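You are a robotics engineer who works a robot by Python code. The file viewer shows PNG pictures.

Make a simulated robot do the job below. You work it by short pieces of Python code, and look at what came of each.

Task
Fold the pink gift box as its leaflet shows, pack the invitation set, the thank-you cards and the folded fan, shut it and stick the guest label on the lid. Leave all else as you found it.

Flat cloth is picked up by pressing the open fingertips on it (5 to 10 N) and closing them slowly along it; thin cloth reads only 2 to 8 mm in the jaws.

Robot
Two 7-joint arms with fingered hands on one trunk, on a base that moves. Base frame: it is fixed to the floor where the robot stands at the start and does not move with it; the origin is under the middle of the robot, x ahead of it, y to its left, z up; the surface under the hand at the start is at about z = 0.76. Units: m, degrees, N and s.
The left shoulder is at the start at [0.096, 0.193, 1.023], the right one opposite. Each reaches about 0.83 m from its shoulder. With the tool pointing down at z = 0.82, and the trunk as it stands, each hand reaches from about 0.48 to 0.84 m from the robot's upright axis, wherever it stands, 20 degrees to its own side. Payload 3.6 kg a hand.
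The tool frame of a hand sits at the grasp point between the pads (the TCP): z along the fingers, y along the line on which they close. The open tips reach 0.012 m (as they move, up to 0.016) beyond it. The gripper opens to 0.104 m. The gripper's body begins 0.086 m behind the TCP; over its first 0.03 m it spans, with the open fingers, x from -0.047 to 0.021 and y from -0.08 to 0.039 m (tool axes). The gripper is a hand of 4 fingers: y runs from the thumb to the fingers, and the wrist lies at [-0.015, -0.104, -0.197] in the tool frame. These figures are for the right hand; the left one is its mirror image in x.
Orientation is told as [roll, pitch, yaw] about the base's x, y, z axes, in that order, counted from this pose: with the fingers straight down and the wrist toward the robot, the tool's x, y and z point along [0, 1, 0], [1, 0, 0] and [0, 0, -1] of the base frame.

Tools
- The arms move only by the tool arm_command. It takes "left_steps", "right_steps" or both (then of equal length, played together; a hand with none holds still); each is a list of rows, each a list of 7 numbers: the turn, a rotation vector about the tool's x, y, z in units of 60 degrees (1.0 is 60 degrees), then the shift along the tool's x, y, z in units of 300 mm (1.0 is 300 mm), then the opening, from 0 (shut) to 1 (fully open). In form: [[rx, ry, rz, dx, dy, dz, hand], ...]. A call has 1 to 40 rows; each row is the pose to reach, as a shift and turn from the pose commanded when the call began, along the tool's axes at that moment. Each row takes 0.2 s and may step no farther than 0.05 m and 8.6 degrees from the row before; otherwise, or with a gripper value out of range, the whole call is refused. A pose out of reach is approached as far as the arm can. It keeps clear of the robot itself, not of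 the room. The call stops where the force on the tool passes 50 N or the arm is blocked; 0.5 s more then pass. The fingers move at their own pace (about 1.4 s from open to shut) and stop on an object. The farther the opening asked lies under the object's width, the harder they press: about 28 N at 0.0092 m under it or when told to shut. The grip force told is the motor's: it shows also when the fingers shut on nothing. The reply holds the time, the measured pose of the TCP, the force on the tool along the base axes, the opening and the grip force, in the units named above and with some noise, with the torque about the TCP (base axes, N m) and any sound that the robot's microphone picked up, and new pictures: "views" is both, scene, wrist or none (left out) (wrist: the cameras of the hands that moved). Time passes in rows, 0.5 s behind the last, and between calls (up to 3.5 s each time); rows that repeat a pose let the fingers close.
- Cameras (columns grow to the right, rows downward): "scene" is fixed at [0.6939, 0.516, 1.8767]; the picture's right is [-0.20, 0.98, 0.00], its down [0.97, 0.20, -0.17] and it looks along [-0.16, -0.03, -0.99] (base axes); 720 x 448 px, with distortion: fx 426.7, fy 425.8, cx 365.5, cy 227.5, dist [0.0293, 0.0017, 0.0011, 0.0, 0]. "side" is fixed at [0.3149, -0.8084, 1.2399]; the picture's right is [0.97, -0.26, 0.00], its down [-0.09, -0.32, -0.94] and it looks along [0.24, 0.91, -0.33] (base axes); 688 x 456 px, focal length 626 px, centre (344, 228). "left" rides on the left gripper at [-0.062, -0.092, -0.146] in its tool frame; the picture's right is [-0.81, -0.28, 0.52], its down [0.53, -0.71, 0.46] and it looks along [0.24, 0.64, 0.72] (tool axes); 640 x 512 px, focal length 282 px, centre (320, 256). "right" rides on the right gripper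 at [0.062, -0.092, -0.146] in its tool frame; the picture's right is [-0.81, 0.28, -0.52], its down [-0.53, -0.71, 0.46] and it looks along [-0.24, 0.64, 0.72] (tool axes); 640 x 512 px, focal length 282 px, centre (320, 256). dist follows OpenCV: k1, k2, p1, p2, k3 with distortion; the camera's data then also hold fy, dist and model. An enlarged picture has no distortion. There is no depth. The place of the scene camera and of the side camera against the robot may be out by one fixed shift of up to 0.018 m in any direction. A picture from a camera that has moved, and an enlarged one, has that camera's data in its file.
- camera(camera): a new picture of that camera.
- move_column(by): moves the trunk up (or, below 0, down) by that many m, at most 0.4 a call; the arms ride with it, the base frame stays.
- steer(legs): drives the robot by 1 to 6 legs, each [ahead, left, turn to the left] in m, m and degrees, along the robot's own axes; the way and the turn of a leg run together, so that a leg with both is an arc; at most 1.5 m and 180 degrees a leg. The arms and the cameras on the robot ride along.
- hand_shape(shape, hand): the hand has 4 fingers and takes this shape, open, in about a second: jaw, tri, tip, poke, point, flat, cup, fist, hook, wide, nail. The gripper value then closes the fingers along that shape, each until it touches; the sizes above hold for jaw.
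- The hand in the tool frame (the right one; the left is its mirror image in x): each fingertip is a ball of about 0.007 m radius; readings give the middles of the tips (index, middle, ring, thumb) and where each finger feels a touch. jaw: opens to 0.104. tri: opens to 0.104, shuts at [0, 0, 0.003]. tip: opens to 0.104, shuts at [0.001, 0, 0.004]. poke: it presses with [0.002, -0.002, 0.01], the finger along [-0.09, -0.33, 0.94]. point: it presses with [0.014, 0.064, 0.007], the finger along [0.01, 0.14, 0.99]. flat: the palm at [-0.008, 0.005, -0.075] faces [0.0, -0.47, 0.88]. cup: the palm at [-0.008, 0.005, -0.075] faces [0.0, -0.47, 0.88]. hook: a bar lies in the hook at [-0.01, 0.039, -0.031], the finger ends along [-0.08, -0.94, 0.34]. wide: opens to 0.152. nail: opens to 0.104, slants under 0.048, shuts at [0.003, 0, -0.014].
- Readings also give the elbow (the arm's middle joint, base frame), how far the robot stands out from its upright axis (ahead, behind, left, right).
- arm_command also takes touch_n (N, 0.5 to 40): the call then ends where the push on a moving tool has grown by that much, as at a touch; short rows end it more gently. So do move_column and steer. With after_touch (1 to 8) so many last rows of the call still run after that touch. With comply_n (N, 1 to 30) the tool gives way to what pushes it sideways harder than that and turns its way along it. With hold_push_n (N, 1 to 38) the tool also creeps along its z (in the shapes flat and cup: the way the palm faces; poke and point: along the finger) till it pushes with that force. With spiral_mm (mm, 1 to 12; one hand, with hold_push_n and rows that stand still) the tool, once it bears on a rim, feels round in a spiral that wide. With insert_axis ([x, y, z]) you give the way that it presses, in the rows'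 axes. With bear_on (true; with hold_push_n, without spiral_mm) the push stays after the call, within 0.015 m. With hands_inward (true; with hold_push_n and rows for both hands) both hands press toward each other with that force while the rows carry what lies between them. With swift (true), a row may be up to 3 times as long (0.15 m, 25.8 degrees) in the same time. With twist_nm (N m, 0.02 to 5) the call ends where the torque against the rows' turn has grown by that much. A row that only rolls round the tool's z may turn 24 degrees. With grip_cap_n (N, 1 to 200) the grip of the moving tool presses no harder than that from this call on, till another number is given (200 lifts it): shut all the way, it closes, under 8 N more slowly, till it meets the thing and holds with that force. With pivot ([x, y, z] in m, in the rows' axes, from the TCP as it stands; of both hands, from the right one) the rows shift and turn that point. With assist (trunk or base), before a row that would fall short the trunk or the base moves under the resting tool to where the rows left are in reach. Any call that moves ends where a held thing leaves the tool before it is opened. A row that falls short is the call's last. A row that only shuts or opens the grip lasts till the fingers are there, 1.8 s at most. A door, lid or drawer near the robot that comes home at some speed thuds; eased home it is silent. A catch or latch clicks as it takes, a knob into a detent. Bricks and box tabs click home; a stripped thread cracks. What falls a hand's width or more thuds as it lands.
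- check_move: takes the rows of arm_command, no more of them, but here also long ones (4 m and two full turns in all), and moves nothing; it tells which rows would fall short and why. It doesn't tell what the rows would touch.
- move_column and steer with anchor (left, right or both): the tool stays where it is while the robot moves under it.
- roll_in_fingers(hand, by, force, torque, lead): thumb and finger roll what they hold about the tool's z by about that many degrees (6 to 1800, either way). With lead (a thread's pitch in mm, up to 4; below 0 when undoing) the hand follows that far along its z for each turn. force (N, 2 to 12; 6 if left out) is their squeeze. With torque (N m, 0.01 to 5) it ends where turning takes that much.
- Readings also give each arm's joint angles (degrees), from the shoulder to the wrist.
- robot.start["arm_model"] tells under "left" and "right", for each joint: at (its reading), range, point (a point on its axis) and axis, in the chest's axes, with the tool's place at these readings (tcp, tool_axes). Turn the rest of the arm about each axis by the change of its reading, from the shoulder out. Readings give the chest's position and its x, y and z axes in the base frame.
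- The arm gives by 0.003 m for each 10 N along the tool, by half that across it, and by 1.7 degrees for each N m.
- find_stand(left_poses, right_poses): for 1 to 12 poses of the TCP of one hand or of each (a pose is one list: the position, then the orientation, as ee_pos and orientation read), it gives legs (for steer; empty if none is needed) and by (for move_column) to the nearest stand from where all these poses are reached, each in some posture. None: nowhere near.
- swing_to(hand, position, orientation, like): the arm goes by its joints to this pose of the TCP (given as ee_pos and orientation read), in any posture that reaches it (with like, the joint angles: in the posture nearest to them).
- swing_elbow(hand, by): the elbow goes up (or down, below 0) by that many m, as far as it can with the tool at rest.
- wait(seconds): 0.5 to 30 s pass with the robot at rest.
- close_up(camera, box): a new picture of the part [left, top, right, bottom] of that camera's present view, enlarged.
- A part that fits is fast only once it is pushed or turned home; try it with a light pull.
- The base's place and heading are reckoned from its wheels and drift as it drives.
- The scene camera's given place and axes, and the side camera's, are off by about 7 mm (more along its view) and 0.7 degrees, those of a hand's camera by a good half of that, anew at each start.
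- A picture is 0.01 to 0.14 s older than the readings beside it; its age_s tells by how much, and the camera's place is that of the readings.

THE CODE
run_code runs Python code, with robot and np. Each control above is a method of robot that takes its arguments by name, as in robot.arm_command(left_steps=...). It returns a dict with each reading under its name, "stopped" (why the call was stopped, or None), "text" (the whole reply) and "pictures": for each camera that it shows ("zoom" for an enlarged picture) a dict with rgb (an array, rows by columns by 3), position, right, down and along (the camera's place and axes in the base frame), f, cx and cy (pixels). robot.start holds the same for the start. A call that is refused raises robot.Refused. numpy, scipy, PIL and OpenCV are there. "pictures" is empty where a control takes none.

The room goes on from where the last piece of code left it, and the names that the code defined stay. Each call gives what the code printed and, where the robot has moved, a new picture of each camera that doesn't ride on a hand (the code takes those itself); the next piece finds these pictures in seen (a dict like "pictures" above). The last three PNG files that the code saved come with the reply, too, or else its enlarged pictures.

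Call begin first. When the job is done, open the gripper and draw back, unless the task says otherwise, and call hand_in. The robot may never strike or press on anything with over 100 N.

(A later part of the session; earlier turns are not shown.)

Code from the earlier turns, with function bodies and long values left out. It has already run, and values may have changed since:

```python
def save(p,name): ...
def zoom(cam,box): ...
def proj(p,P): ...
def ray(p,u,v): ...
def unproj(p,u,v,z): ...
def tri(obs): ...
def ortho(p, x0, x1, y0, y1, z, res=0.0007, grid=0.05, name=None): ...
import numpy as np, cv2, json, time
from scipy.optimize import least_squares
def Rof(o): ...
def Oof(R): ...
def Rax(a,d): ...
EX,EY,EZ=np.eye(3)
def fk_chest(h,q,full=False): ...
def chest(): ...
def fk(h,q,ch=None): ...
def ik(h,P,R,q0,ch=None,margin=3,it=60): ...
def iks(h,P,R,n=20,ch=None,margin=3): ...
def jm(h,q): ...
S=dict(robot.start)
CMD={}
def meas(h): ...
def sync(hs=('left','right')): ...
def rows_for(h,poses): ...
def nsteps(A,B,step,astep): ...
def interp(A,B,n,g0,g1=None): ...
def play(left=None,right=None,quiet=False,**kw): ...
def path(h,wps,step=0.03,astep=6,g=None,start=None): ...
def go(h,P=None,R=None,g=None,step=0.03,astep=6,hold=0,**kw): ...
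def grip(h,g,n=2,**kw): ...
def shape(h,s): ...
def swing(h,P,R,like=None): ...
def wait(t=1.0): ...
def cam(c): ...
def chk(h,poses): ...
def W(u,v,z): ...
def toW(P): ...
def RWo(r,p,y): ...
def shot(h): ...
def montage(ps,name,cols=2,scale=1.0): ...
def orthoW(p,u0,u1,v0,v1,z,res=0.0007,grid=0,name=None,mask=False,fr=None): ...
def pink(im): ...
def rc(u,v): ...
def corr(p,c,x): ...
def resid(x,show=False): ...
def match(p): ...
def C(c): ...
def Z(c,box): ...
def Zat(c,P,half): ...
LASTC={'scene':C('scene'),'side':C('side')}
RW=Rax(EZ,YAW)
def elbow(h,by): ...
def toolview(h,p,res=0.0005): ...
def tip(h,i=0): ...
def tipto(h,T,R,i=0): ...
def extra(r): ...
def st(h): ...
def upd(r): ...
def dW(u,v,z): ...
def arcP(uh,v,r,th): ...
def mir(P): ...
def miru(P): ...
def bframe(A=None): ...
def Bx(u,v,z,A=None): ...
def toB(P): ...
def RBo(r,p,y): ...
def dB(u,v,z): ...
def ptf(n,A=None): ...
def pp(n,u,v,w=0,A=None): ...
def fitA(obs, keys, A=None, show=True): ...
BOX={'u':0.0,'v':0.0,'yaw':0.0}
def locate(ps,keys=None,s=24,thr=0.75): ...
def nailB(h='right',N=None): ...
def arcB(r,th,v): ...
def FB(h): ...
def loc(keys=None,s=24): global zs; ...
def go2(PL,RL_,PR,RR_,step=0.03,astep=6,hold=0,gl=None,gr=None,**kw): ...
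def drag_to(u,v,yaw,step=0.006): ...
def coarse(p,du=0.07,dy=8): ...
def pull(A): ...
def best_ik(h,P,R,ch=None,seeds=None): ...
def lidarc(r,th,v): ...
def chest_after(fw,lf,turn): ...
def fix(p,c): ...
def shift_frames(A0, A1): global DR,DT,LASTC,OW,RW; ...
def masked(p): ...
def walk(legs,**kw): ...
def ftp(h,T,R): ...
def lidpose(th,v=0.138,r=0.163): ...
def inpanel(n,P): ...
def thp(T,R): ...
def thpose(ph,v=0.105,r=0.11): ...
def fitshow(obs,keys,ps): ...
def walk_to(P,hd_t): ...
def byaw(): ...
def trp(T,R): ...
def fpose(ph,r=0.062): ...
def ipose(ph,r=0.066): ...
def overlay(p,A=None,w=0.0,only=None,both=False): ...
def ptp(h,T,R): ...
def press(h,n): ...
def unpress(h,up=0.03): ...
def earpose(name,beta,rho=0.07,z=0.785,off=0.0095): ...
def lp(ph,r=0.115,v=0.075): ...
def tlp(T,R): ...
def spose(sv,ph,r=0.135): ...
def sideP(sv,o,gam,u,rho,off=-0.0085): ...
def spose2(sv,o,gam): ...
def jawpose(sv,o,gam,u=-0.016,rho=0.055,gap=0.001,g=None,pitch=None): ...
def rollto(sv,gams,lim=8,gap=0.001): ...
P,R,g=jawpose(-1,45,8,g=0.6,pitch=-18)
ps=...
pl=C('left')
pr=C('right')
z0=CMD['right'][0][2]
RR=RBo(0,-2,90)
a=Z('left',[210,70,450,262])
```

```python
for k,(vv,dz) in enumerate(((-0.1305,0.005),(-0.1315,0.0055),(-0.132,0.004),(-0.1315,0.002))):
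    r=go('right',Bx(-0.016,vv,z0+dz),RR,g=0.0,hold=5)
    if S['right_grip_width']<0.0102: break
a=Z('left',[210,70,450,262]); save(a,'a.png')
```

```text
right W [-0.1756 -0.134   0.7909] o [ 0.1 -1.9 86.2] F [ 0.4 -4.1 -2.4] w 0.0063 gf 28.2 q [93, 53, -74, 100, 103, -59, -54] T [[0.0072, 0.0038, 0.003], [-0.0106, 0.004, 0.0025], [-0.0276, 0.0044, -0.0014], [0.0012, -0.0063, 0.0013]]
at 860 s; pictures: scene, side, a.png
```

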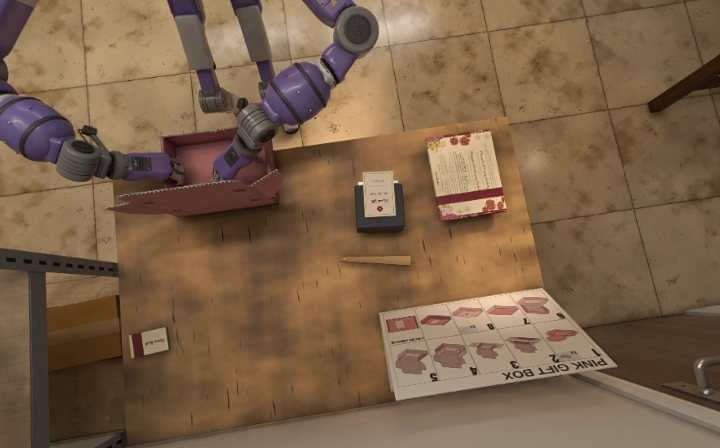

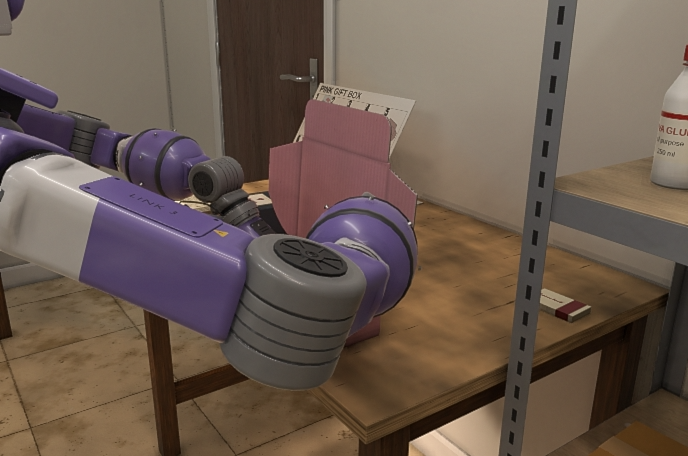

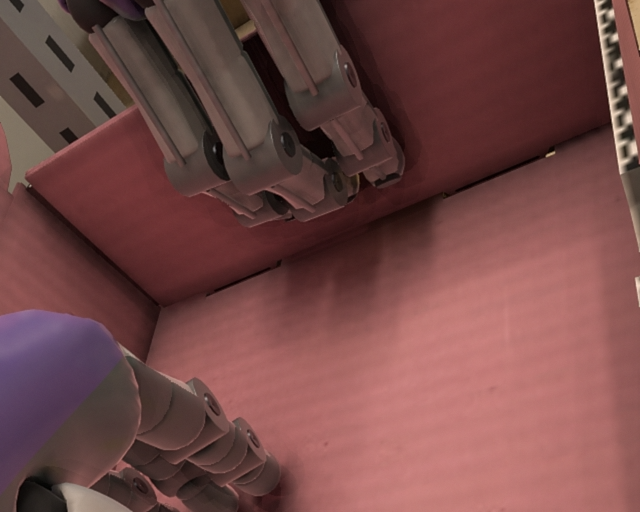

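```python
go('right',Bx(-0.016,-0.131,z0+0.001),RR,g=0.0,hold=3)
r=grip('right',0.35,n=4)
go('right',CMD['right'][0]+[0,0,0.085],step=0.015); wait(2)
BOX.update(sR=90,iR=90)
a=Z('left',[250,130,360,218]); b=Z('left',[340,90,450,178]); pr=C('right'); c=Z('side',[250,250,420,380])
montage([a,b,overlay(pr),c],'a.png')
```

```text
right W [-0.1749 -0.1345  0.7909] o [ 0.1 -1.9 86.4] F [-1.4 -5.4  0.3] w 0.0058 gf 28.1 q [92, 53, -74, 99, 103, -59, -55] T [[0.0066, 0.004, 0.0035], [-0.0109, 0.003, 0.0024], [-0.0277, 0.0027, -0.0006], [-0.0006, -0.0066, 0.0025]]
  >> heard: click, click
right W [-0.1748 -0.1329  0.7894] o [ 0.2 -1.9 86.2] F [ 0.2 -0.1 -0.5] w 0.036 gf 0.0 q [92, 53, -74, 99, 102, -59, -54] T None
right W [-0.1749 -0.134   0.8756] o [ 0.2 -1.9 86.2] F [-0.7  0.8 -0.7] w 0.036 gf 0.0 q [102, 55, -71, 104, 107, -67, -47] T None
at 873 s; pictures: scene, side, a.png
```

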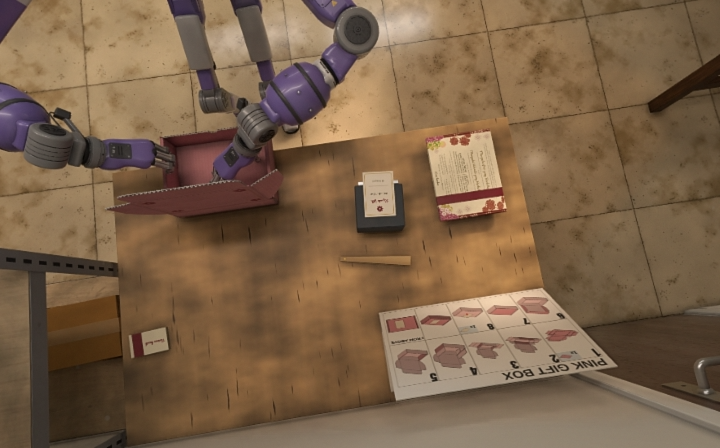

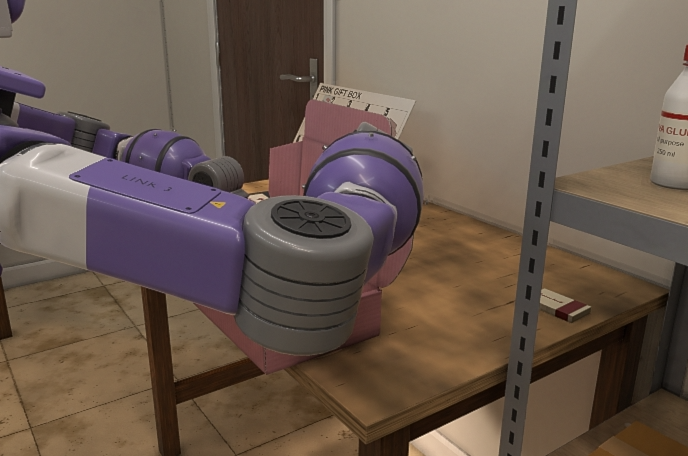

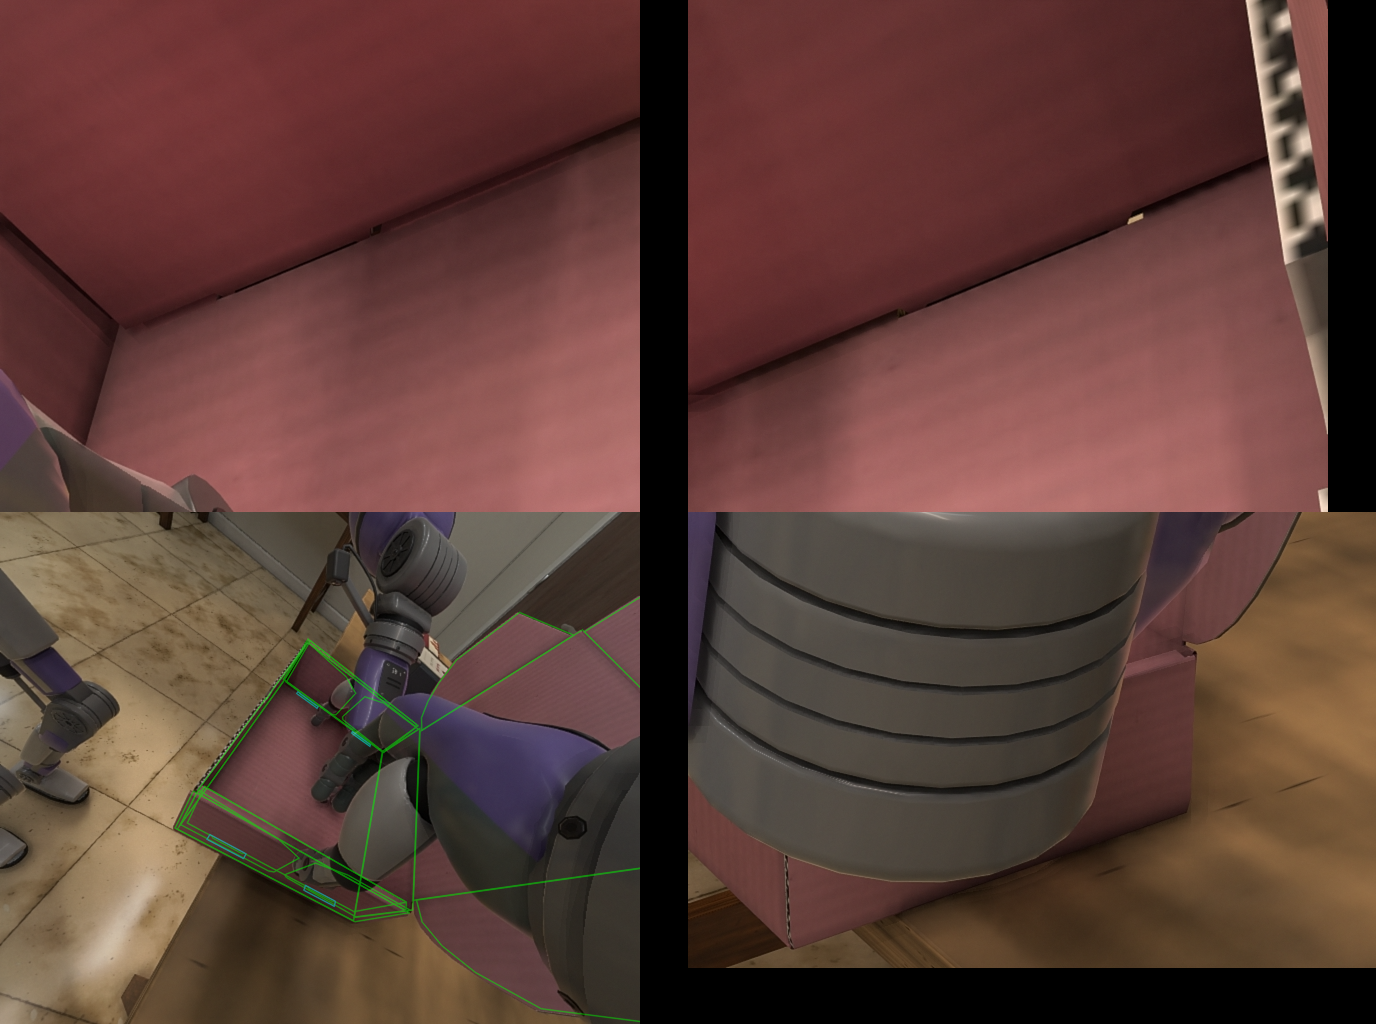

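```python
unpress('left',0.06)
R=CMD['left'][1]
play(left=path('left',[(Bx(-0.01,0.035,0.885),R),(W(-0.22,0.36,0.96),RWo(0,0,-45))],step=0.025))
RR=RBo(0,0,90)
go('right',Bx(-0.016,-0.1285,0.805),RR,step=0.015)
grip('right',0.0,n=6,grip_cap_n=8)
A=dict(BOX); A.update(u=-0.08,v=0.075,yaw=-3.6)
r=go('right',Bx(-0.016,-0.1285,0.805,A),bframe(A)[1]@Rof([0,0,90]),step=0.006,hold=2)
BOX.update(A)
grip('right',0.35,n=3,grip_cap_n=200)
go('right',CMD['right'][0]+[0,0,0.08],step=0.02)
a=Z('scene',[130,110,370,260]); pr=C('right'); pl=C('left')
montage([overlay(a),overlay(pr),pl],'a.png')
```

```text
left W [-0.1485  0.0273  0.8187] o [  0.1  -1.8 -68.5] F [ 0.2 -0.5  0.6] w 0.1013 gf 0.1 q [100, 43, -81, 109, 74, -51, -1] T None
left W [-0.2203  0.3614  0.9603] o [ -0.3  -0.2 -45.2] F [-0.1 -0.9  0.6] w 0.1013 gf 0.0 q [106, 101, -67, 118, 112, -61, -27] T None
right W [-0.1741 -0.1314  0.8044] o [ 0.1 -0.1 86.2] F [0.3 0.2 0.3] w 0.036 gf 0.0 q [95, 53, -74, 101, 101, -61, -51] T None
right W [-0.175  -0.1315  0.8055] o [-0.  -0.2 86.4] F [-0.2 -0.7  0.1] w 0.0034 gf 7.9 q [95, 53, -74, 102, 101, -61, -51] T [[0.0054, 0.0019, 0.004], [-0.0114, 0.0005, 0.0045], [-0.0269, 0.0013, 0.0012], [-0.0002, -0.0087, 0.0031]]
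right W [-0.1058 -0.0479  0.805 ] o [-0.  -0.2 86.4] F [-0.9 -0.   0.2] w 0.0035 gf 8.2 q [101, 34, -77, 83, 99, -62, -48] T [[0.0067, 0.0014, 0.0048], [-0.0106, 0.0011, 0.0039], [-0.0273, -0.0006, -0.0002], [-0.0001, -0.0079, 0.003]]
right W [-0.1058 -0.048   0.805 ] o [ 0.1 -0.1 86.2] F [0.7 0.  0.6] w 0.0352 gf 0.1 q [101, 34, -77, 84, 99, -62, -48] T None
right W [-0.105  -0.0485  0.8845] o [ 0.1 -0.1 86.2] F [ 0.5  0.1 -0.3] w 0.0352 gf 0.0 q [108, 35, -74, 87, 102, -69, -43] T None
at 892 s; pictures: scene, side, a.png
```

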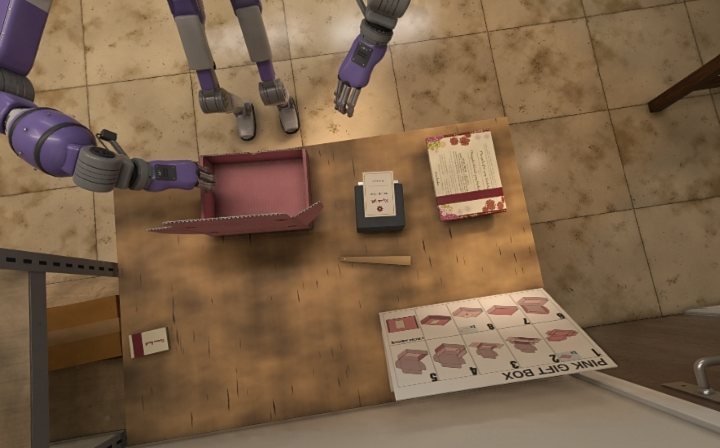

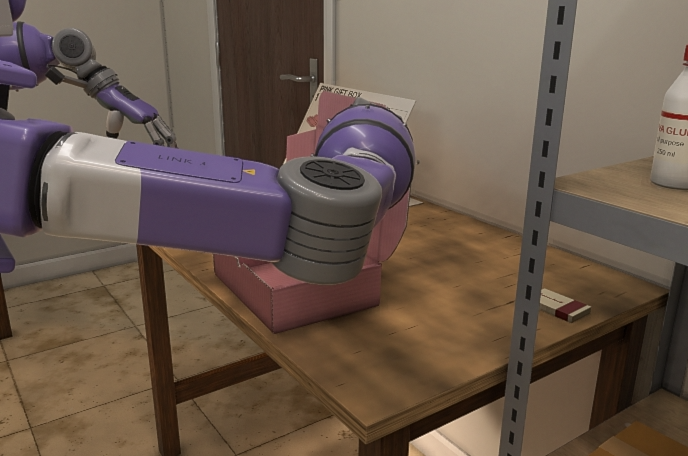

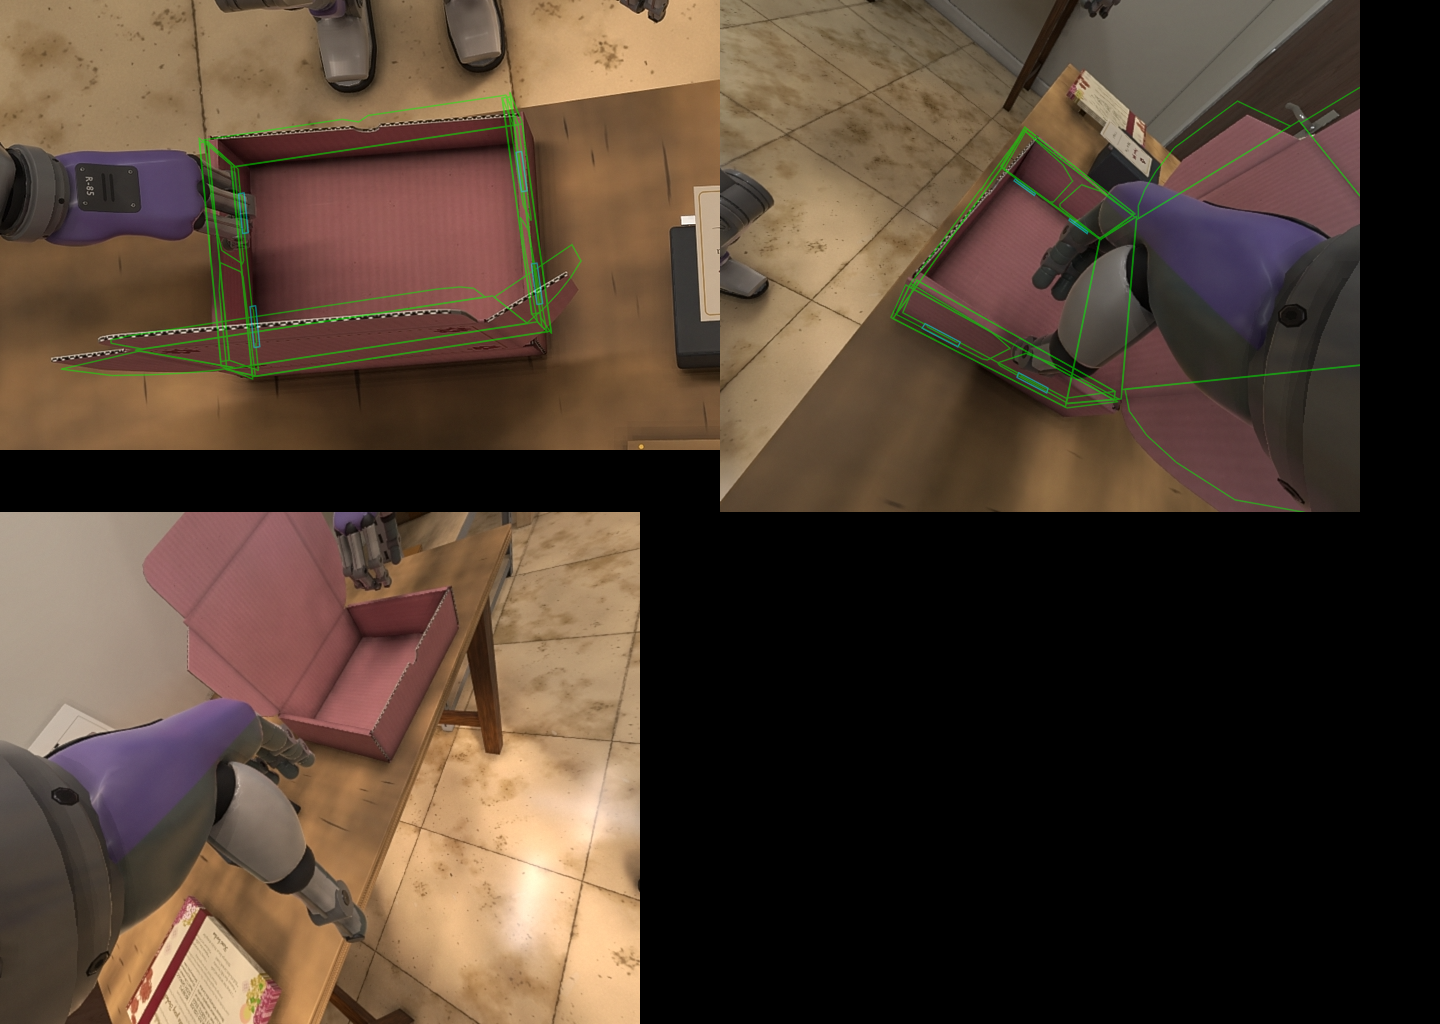

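```python
go('right',W(-0.25,-0.22,1.05),RWo(0,0,35))
elbow('right',0.15)
go('left',W(-0.24,0.55,0.86),RWo(0,-25,25)); wait(0.5)
pl=C('left'); a=Z('scene',[410,115,525,235]); b=Z('side',[125,165,245,245])
montage([a,b,pl],'a.png')
```

```text
right W [-0.254  -0.215   1.0505] o [ 0.3 -0.1 34.8] F [ 0.6  0.4 -0.2] w 0.0352 gf 0.1 q [123, 80, -61, 132, 101, -77, 17] T None
right W [-0.2539 -0.215   1.0509] o [ 0.   0.1 35. ] F [-0.4 -0.2  0.3] w 0.0352 gf 0.0 q [158, 81, -99, 132, 103, -71, 16] T None
left W [-0.238   0.5512  0.8601] o [ -0.3 -24.8  24.8] F [ 0.1  0.6 -0.4] w 0.1013 gf 0.1 q [141, 127, -122, 123, 22, -34, 58] T None
at 900 s; pictures: scene, side, a.png
```

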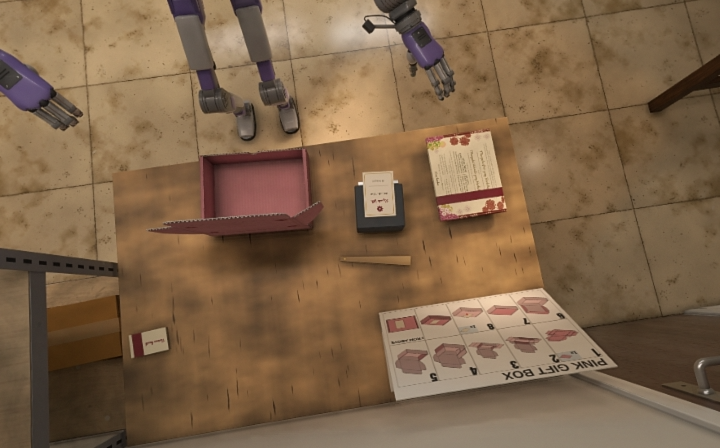

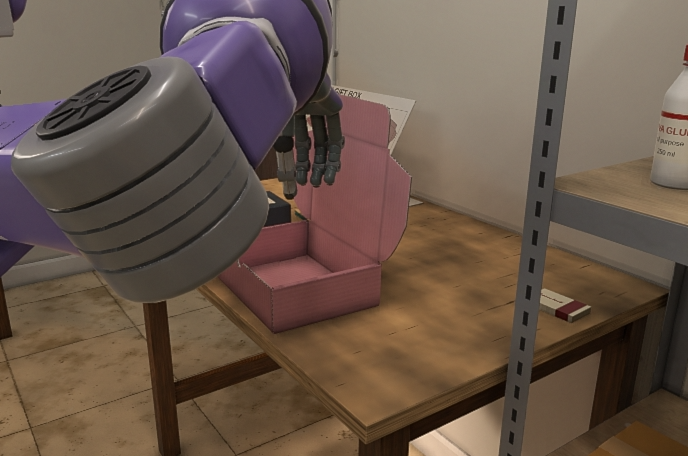

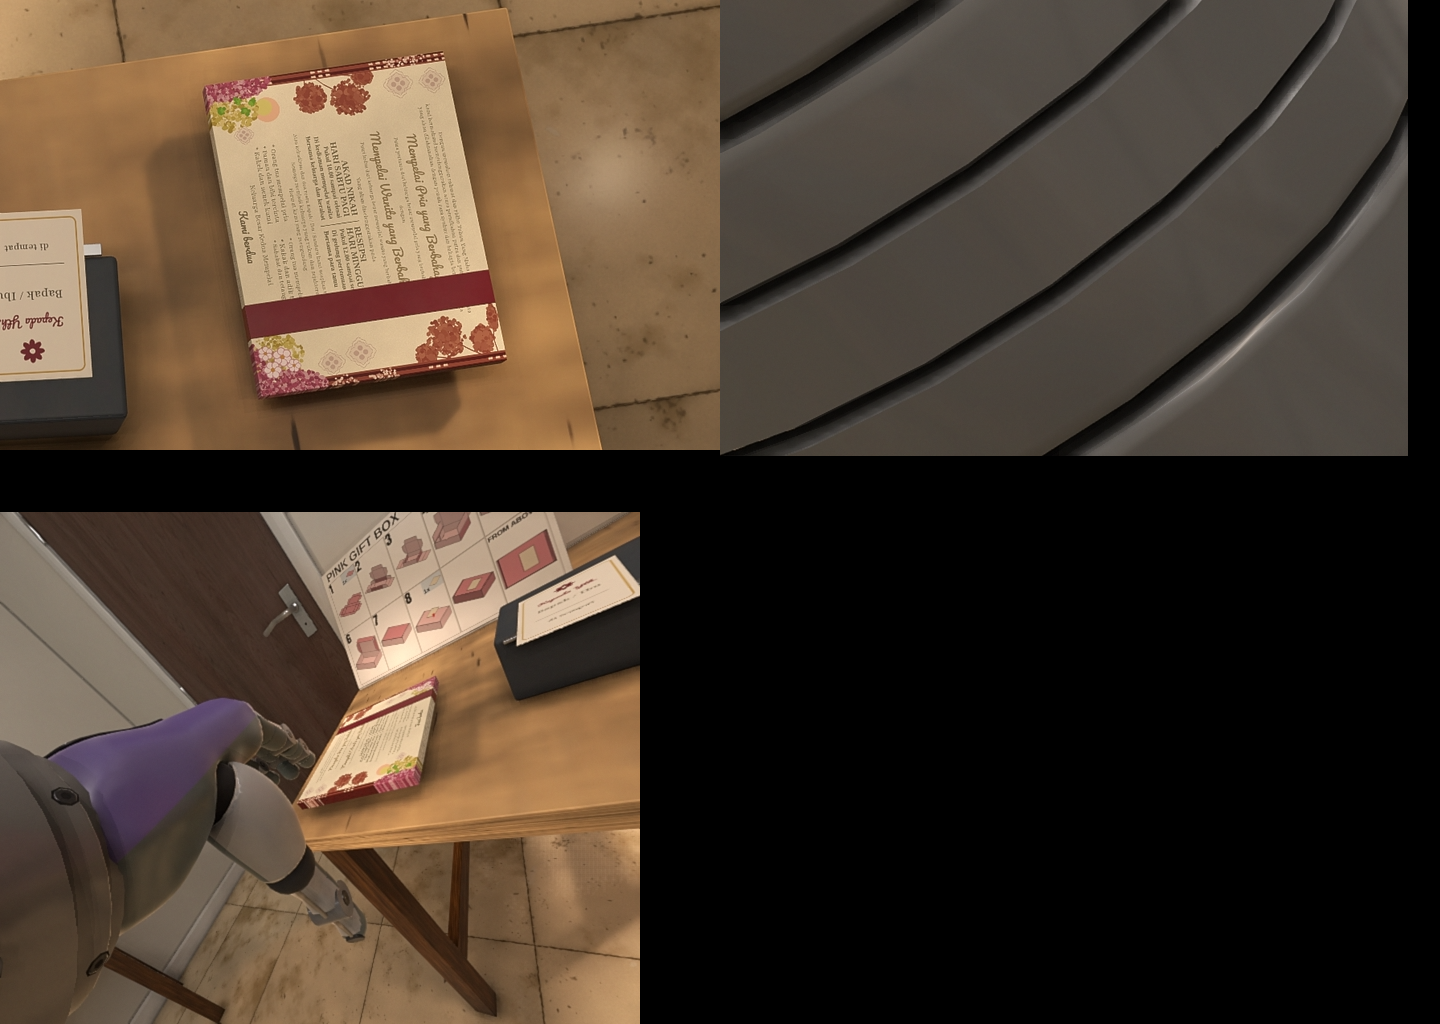

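```python
z1_=Z('left',[280,150,460,310])
go('left',W(-0.27,0.62,0.765),RWo(0,-45,25)); wait(0.5)
pl2=C('left'); z2_=Zat('left',W(-0.08,0.6,0.78),130)
montage([z1_,z2_,pl2],'a.png')
```

```text
left W [-0.2714  0.6217  0.7645] o [ -0.4 -44.9  25.1] F [ 0.4 -0.4  0.1] w 0.1013 gf 0.2 q [75, 96, -118, 96, -62, -69, 172] T None
at 904 s; pictures: scene, side, a.png
```

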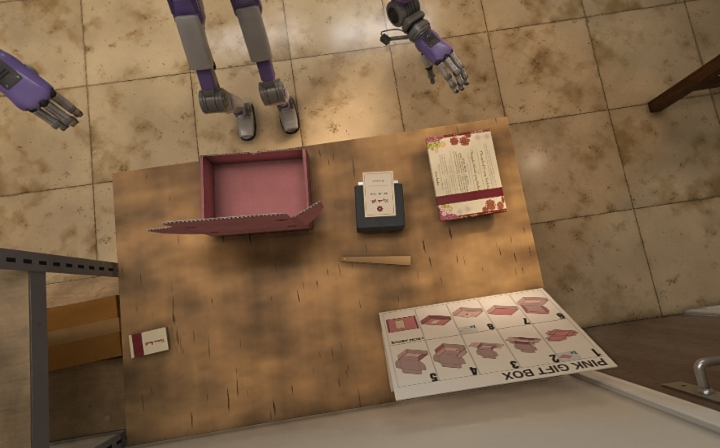

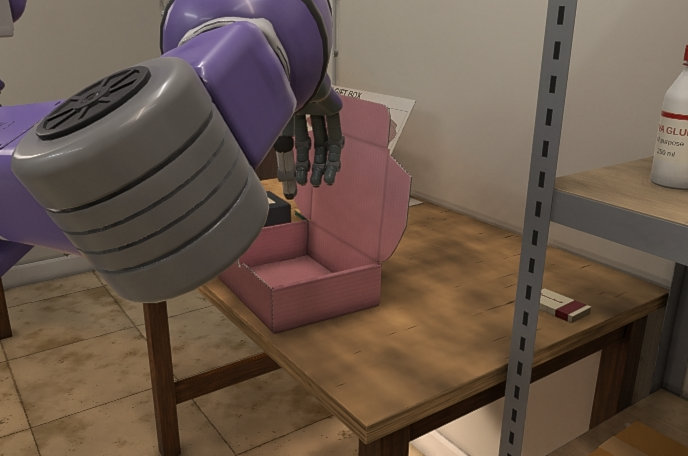

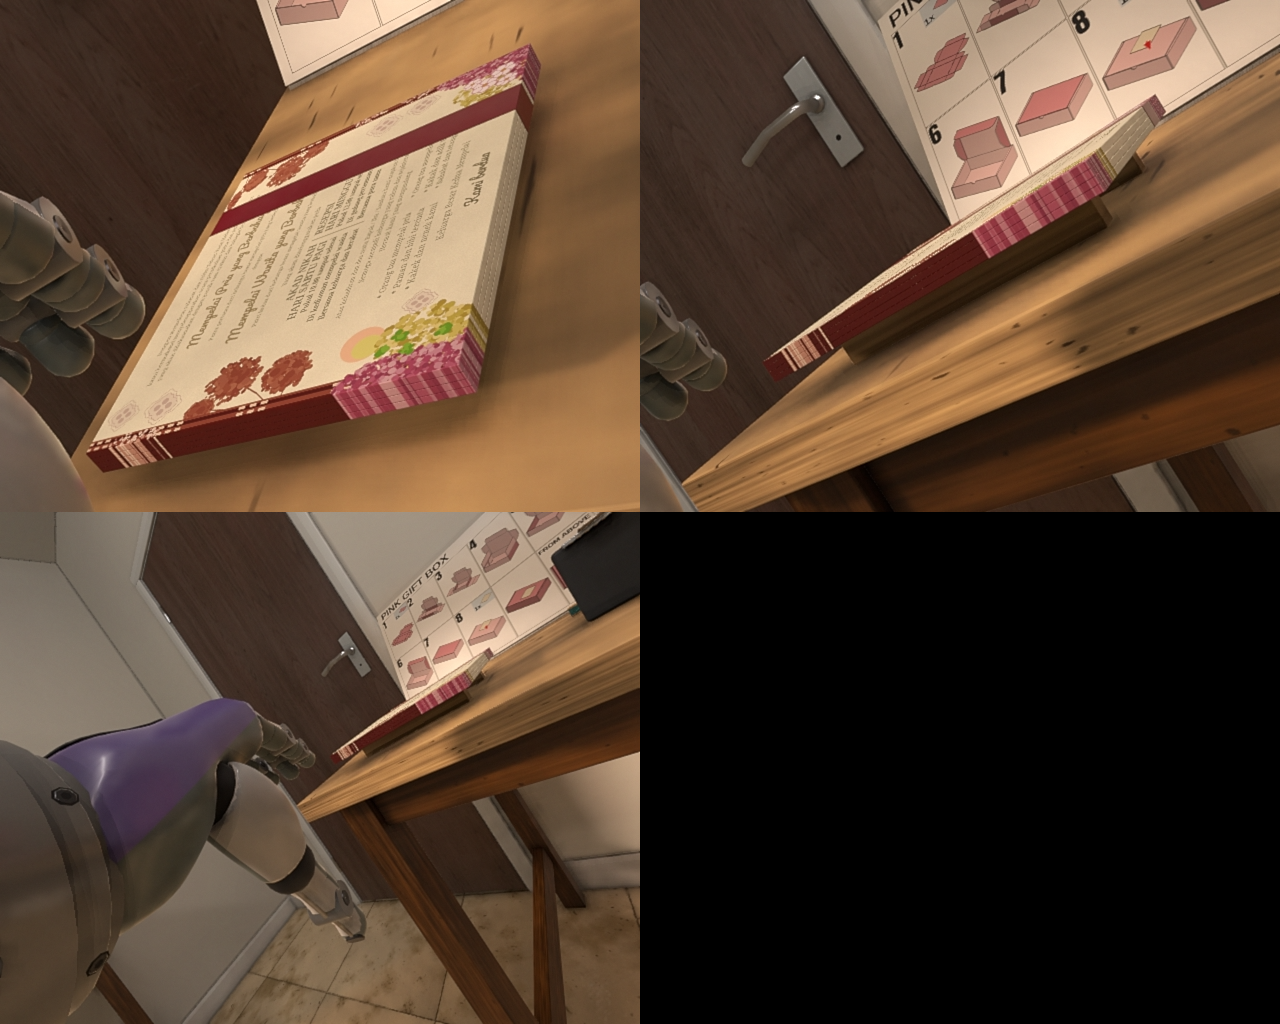

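```python
def T3(*obs):
    X,e=tri(obs); return toW(X),np.round(np.array(e)*1000,1)
print('FR top',T3((a,208,85),(z1_,466,333),(z2_,1090-640,159)))
print('FL top',T3((a,444,51),(z1_,87,455),(z2_,764-640,362)))
print('BR top',T3((a,262,393),(z1_,529,43),(z2_,1155-640,95)))
print('FR bot',T3((z1_,476,392),(z2_,1110-640,190)))
print('FL bot',T3((z1_,102,473),(z2_,776-640,381)))
print('BL',toW(unproj(a,507,355,0.795)))
for uv in ((1108-640,229),(1113-640,220),(853-640,362),(1140-640,174)): print('bar foot',toW(unproj(z2_,*uv,0.76)))
print(toW(z2_['position']))
```

```text
FR top (array([-0.1198,  0.5305,  0.7928]), array([5.2, 6. , 3.5]))
FL top (array([-0.1119,  0.7033,  0.7888]), array([2.2, 1.9, 0.7]))
BR top (array([0.099 , 0.5168, 0.7896]), array([2.3, 2.6, 0.8]))
FR bot (array([-0.1239,  0.5304,  0.7767]), array([0.3, 0.3]))
FL bot (array([-0.1134,  0.7012,  0.7775]), array([0.6, 0.6]))
BL [0.1096 0.6879 0.795 ]
bar foot [-0.0867  0.5434  0.76  ]
bar foot [-0.0707  0.5428  0.76  ]
bar foot [-0.0608  0.6887  0.76  ]
bar foot [0.0356 0.5371 0.76  ]
[-0.3997  0.4927  0.8047]
at 904 s; pictures: none, as the robot has not moved
```

```python
go('left',W(-0.27,0.5,0.87),RWo(0,-20,0))
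go('left',W(-0.25,0.33,0.98),RWo(0,-5,-25))
def chest_at(u,v,yaw):
    c,Rc=chest(); x,y,hd=S['robot x, y, heading']; o=np.array([x,y,0]); T=Rax(EZ,np.degrees(np.arctan2(RW[1,0],RW[0,0]))+yaw-hd)
    return W(u,v,0)+T@(c-o), T@Rc
SY=-3.5; SF=np.array([-0.1175,0.616]); sd=np.array([np.cos(np.radians(SY)),np.sin(np.radians(SY))])
def setpose(tilt,pitch,L=0.2):
    far=SF+0.22*sd; t=np.radians(tilt); p=far-sd*L*np.cos(t)
    return W(p[0],p[1],0.77+L*np.sin(t)),RWo(0,pitch,SY)
tests=[(W(-0.16,0.618,0.785),RWo(0,-68,SY)),setpose(4,-68),setpose(25,-62),setpose(50,-40),setpose(75,-15),(W(-0.05,0.61,1.05),RWo(0,0,SY))]
seeds=[[110,40,-80,90,50,-60,40],[60,40,-60,100,-40,-60,100],[60,40,-60,100,-80,-70,120],[50,20,-30,100,-90,-60,100],[90,60,-90,110,-60,-70,140],[40,30,0,100,-120,-50,120],[50,30,-40,100,100,60,-60]]
for st_ in ((-0.72,0.78,0),(-0.78,0.78,0),(-0.74,0.70,10),(-0.74,0.88,0),(-0.74,0.65,20)):
    out=[]
    for P,R in tests:
        q=best_ik('right',P,R,chest_at(*st_),seeds); out.append(None if q is None else q.round().astype(int).tolist())
    print(st_); [print('   ',o) for o in out]
print(toW(unproj(LASTC['scene'],650,108,0)))
```

```text
left W [-0.2669  0.4993  0.8687] o [ -0.1 -20.   -0.1] F [ 0.2  0.  -0.1] w 0.1013 gf 0.2 q [80, 123, -91, 122, -82, -9, 173] T None
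left W [-0.2491  0.3314  0.981 ] o [ -0.2  -4.6 -25. ] F [ 0.2 -0.4 -0.5] w 0.1013 gf 0.0 q [54, 136, -38, 136, -44, 16, 157] T None
(-0.72, 0.78, 0)
    [50, 40, -65, 98, -81, -67, 118]
    [49, 30, -50, 87, 92, 52, -59]
    [63, 41, -61, 101, -58, -57, 103]
    [65, 23, -26, 103, -7, -56, 39]
    [116, 29, -76, 65, 45, -58, 46]
    [127, 34, -73, 78, 64, -84, 44]
(-0.78, 0.78, 0)
    [49, 30, -50, 87, 92, 52, -60]
    [58, 25, -52, 72, 90, 48, -53]
    [70, 35, -61, 87, -58, -50, 107]
    [98, 37, -73, 86, -2, -51, 78]
    [113, 5, -32, 26, 21, -52, 15]
    [129, 24, -75, 54, 65, -77, 33]
(-0.74, 0.7, 10)
    [39, 31, -48, 98, 93, 64, -70]
    [47, 28, -47, 87, 95, 59, -66]
    [62, 40, -60, 102, -56, -66, 99]
    [106, 47, -89, 104, -2, -70, 93]
    [116, 33, -76, 68, 41, -63, 54]
    [137, 39, -89, 80, 70, -81, 55]
(-0.74, 0.88, 0)
    [40, 45, -45, 94, 90, 52, -48]
    [51, 40, -47, 81, 88, 47, -43]
    [64, 51, -59, 95, -61, -48, 118]
    [88, 53, -62, 96, 1, -43, 73]
    [117, 33, -74, 52, 56, -49, 28]
    [128, 41, -74, 69, 68, -78, 30]
(-0.74, 0.65, 20)
    [35, 31, -44, 100, 94, 71, -74]
    [42, 30, -43, 90, 97, 65, -70]
    [58, 44, -58, 106, -55, -76, 98]
    [76, 48, -51, 109, -10, -75, 75]
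    [115, 44, -75, 77, 39, -69, 60]
    [135, 48, -85, 87, 65, -88, 61]
[-0.3106  1.745   0.    ]
at 907 s; pictures: scene, side
```

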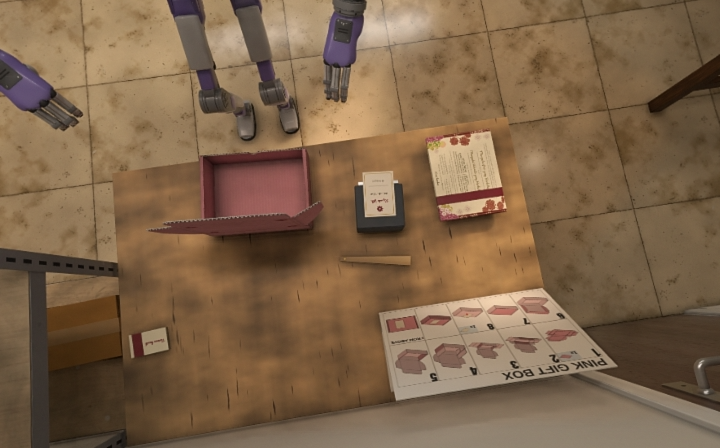

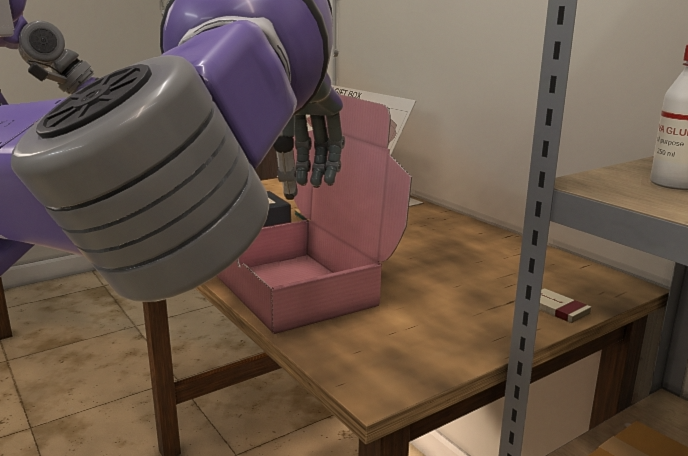

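```python
swing('left',W(-0.24,0.36,1.02),RWo(0,-5,-10),like=[110,75,-55,130,75,-80,40])
a=Z('scene',[180,130,340,250]); b=Z('side',[230,220,400,350])
BOX.update(u=-0.068,v=0.073,yaw=-7.3)
montage([overlay(a,only=['base','F','B','oL','oR','lid','fL','fR']),overlay(b,only=['base','F','B','oL','oR','lid','fL','fR'])],'a.png')
def laypose(tilt,L=0.2):
    t=np.radians(tilt); return Bx(0,0.115-L*np.cos(t),0.77+L*np.sin(t)),RBo(0,tilt-90,90)
for st_ in ((-0.62,0.0,0),(-0.62,-0.15,15),(-0.62,-0.3,25),(-0.60,-0.35,35)):
    ch=chest_at(*st_); q=best_ik('right',laypose(90)[0]+[0,0,0.09],laypose(90)[1],ch); print(st_,None if q is None else q.round())
    if q is None: continue
    for t in (90,75,60,45,35,25):
        q,e=ik('right',*laypose(t),q,ch,margin=4)
        if t in (90,45,25): print('    ',t,q.round(),round(e,4),toW(fk('right',q,ch)[2][3]).round(2))
```

```text
left W [-0.2398  0.3598  1.0199] o [-0.2 -4.8 -9.9] F [-0.3 -0.6  0.6] w 0.1013 gf 0.1 q [107, 110, -57, 135, 92, -61, 24] T None
(-0.62, 0.0, 0) [139.  -7. -92.  44. 125. -68. -33.]
     90 [132.  -4. -97.  53. 121. -57. -32.] 0.0 [-0.23 -0.14  1.16]
     45 [ 90.  36. -66.  87. 139. -39. -77.] 0.0 [-0.31 -0.35  0.98]
     25 [  70.   29.  -48.   70.  155.  -59. -106.] 0.0 [-0.35 -0.33  0.9 ]
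(-0.62, -0.15, 15) None
(-0.62, -0.3, 25) None
(-0.6, -0.35, 35) None
at 911 s; pictures: scene, side, a.png
```

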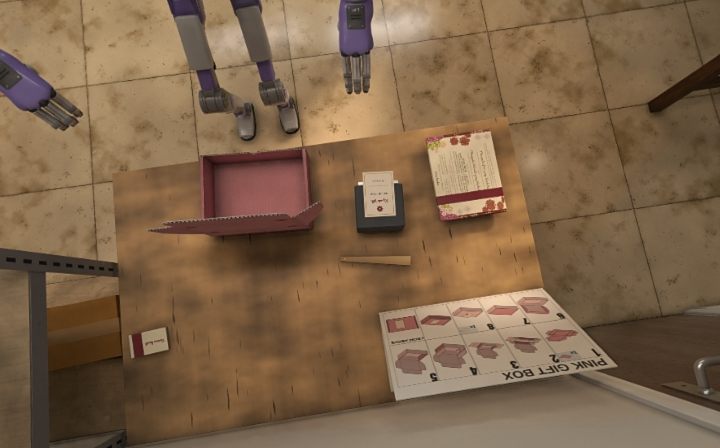

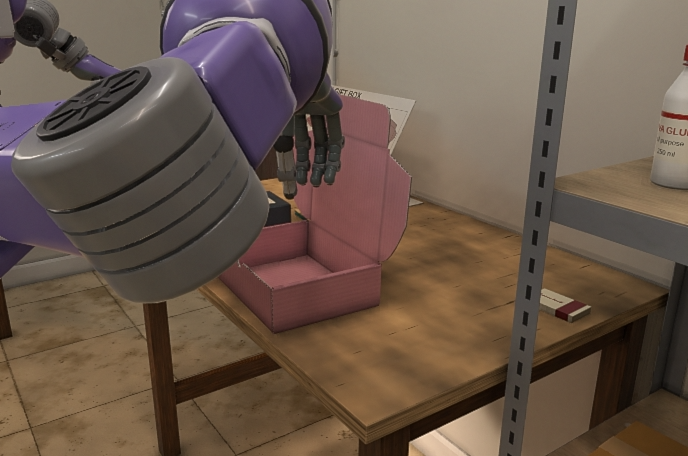

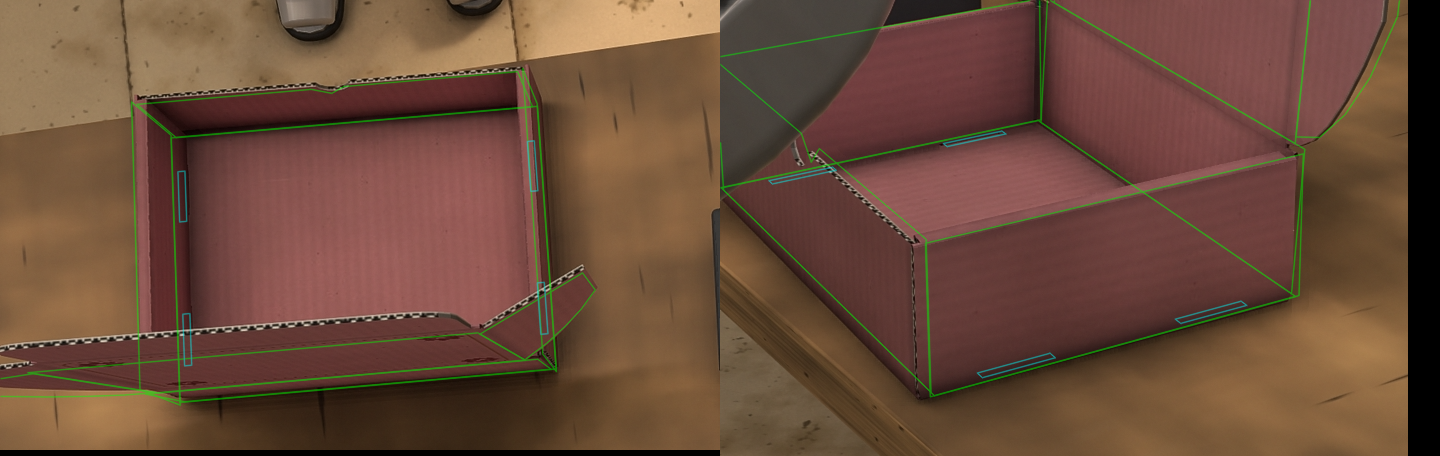

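```python
BOX.update(u=-0.0705,v=0.074,yaw=-7.3)
def wyaw(): return np.degrees(np.arctan2(RW[1,0],RW[0,0]))
def here(): return toW([*S['robot x, y, heading'][:2],0]).round(3), round(S['robot x, y, heading'][2]-wyaw(),1)
print(here())
go('right',W(-0.24,-0.2,1.02),RWo(0,-10,10),g=0.4)
x,y,hd=S['robot x, y, heading']; d=Rax(EZ,hd).T@(W(-0.725,0.79,0)-[x,y,0])
walk([[float(d[0])+0.0,0,0],[0,float(d[1]),0]]); print(here())
st('right'); st('left')
```

```text
(array([-0.642,  0.024,  0.   ]), np.float64(-3.2))
  >> right hand out of reach, approached as far as the arm can: row 5 (row 5: joint 4 at its end (1 is at the shoulder); short by 0.009 m and 6.0 degrees)
right W [-0.2428 -0.2011  1.0292] o [-0.4 -7.5 15.4] F [-0.8  0.  -0.4] w 0.0388 gf 0.1 q [151, 82, -94, 144, 80, -70, 48] T None
[-0.4107, 0.5831, 21.5] None 
(array([-0.731,  0.782,  0.   ]), np.float64(-2.6))
right W [-0.3282  0.5625  1.0285] o [-0.2 -7.5 16.4] F [-1.   0.4  1.3] w 0.0388 gf 0.1 q [151, 82, -94, 144, 80, -70, 48] T None
left W [-0.3341  1.1242  1.0214] o [ 0.  -4.7 -8.9] F [ 0.7 -0.9  0. ] w 0.1013 gf 0.1 q [108, 110, -56, 135, 92, -61, 24] T None
at 920 s; pictures: scene, side
```

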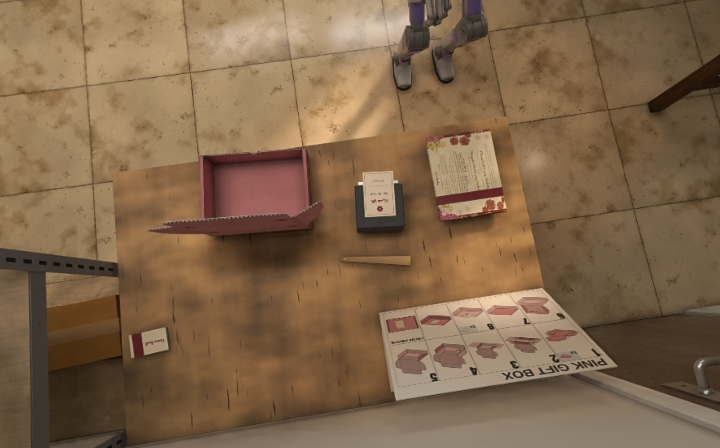

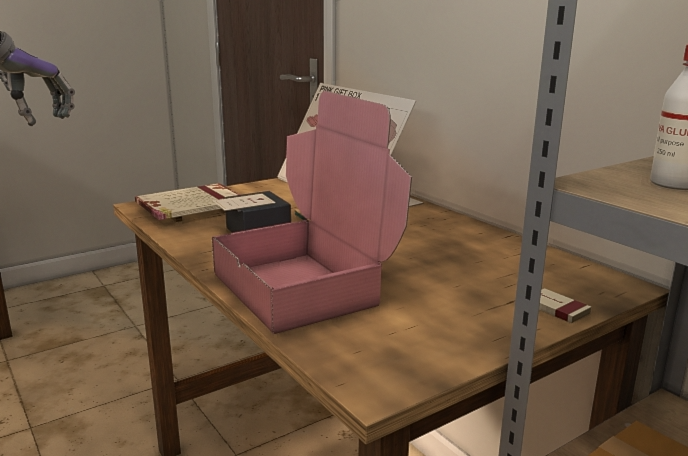

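```python
go('right',W(-0.14,0.56,0.92),RWo(0,0,10)); wait(0.5)
pr=C('right'); a=Z('scene',[410,115,525,235]); b=Z('side',[125,165,245,245])
def reg_planar(pf,pw,box,z,res=0.0005,s=60,n=4,hs=40,apply=True):
    g=lambda p:cv2.GaussianBlur(cv2.cvtColor(orthoW(p,box[0]-s*res,box[1]+s*res,box[2]-s*res,box[3]+s*res,z,res=res),cv2.COLOR_RGB2GRAY).astype(np.float32),(0,0),1.5)
    A,Bm=g(pf),g(pw); src_,dst=[],[]
    for r_ in np.linspace(s+hs,A.shape[0]-s-hs-1,n).astype(int):
        for c in np.linspace(s+hs,A.shape[1]-s-hs-1,n).astype(int):
            T=A[r_-hs:r_+hs+1,c-hs:c+hs+1]; I=Bm[r_-hs-s:r_+hs+s+1,c-hs-s:c+hs+s+1]
            _,mx,_,(x,y)=cv2.minMaxLoc(cv2.matchTemplate(I,T,cv2.TM_CCOEFF_NORMED))
            if mx>0.75 and T.std()>6:
                u,v=box[1]+s*res-r_*res,box[3]+s*res-c*res; src_.append((u,v)); dst.append((u-(y-s)*res,v-(x-s)*res))
    src_=np.array(src_);dst=np.array(dst); c=src_.mean(0)
    f=lambda x:((src_-c)@Rax(EZ,x[2])[:2,:2].T+c+x[:2]/1000-dst).ravel()*1000
    so=least_squares(f,[*(np.median(dst-src_,0)*1000),0],loss='cauchy'); print('shift',so.x.round(2),np.linalg.norm(f(so.x).reshape(-1,2),axis=1).round(1))
    if apply:
        keep=dict(BOX); shift_frames(dict(BOX,u=c[0],v=c[1],yaw=0),dict(BOX,u=c[0]+so.x[0]/1000,v=c[1]+so.x[1]/1000,yaw=so.x[2])); BOX.update(keep)
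    return so.x
reg_planar(a,masked(pr),(-0.11,0.095,0.535,0.69),0.790,apply=False)
montage([b,pr,orthoW(a,-0.16,0.14,0.48,0.76,0.79,res=0.0006,grid=0.05),orthoW(pr,-0.16,0.14,0.48,0.76,0.79,res=0.0006,grid=0.05)],'a.png')
```

```text
right W [-0.1414  0.5566  0.9204] o [-0.3  0.1  9.9] F [-0.1 -0.3 -0.4] w 0.0388 gf 0.1 q [132, 54, -103, 102, 70, -56, 44] T None
shift [-2.89  5.24  0.16] [ 0.   0.1  0.2  0.2  0.5  0.5 24.8  0.3  0.2  0.3  0.   0.1  0.2  0.3]
at 922 s; pictures: scene, side, a.png
```

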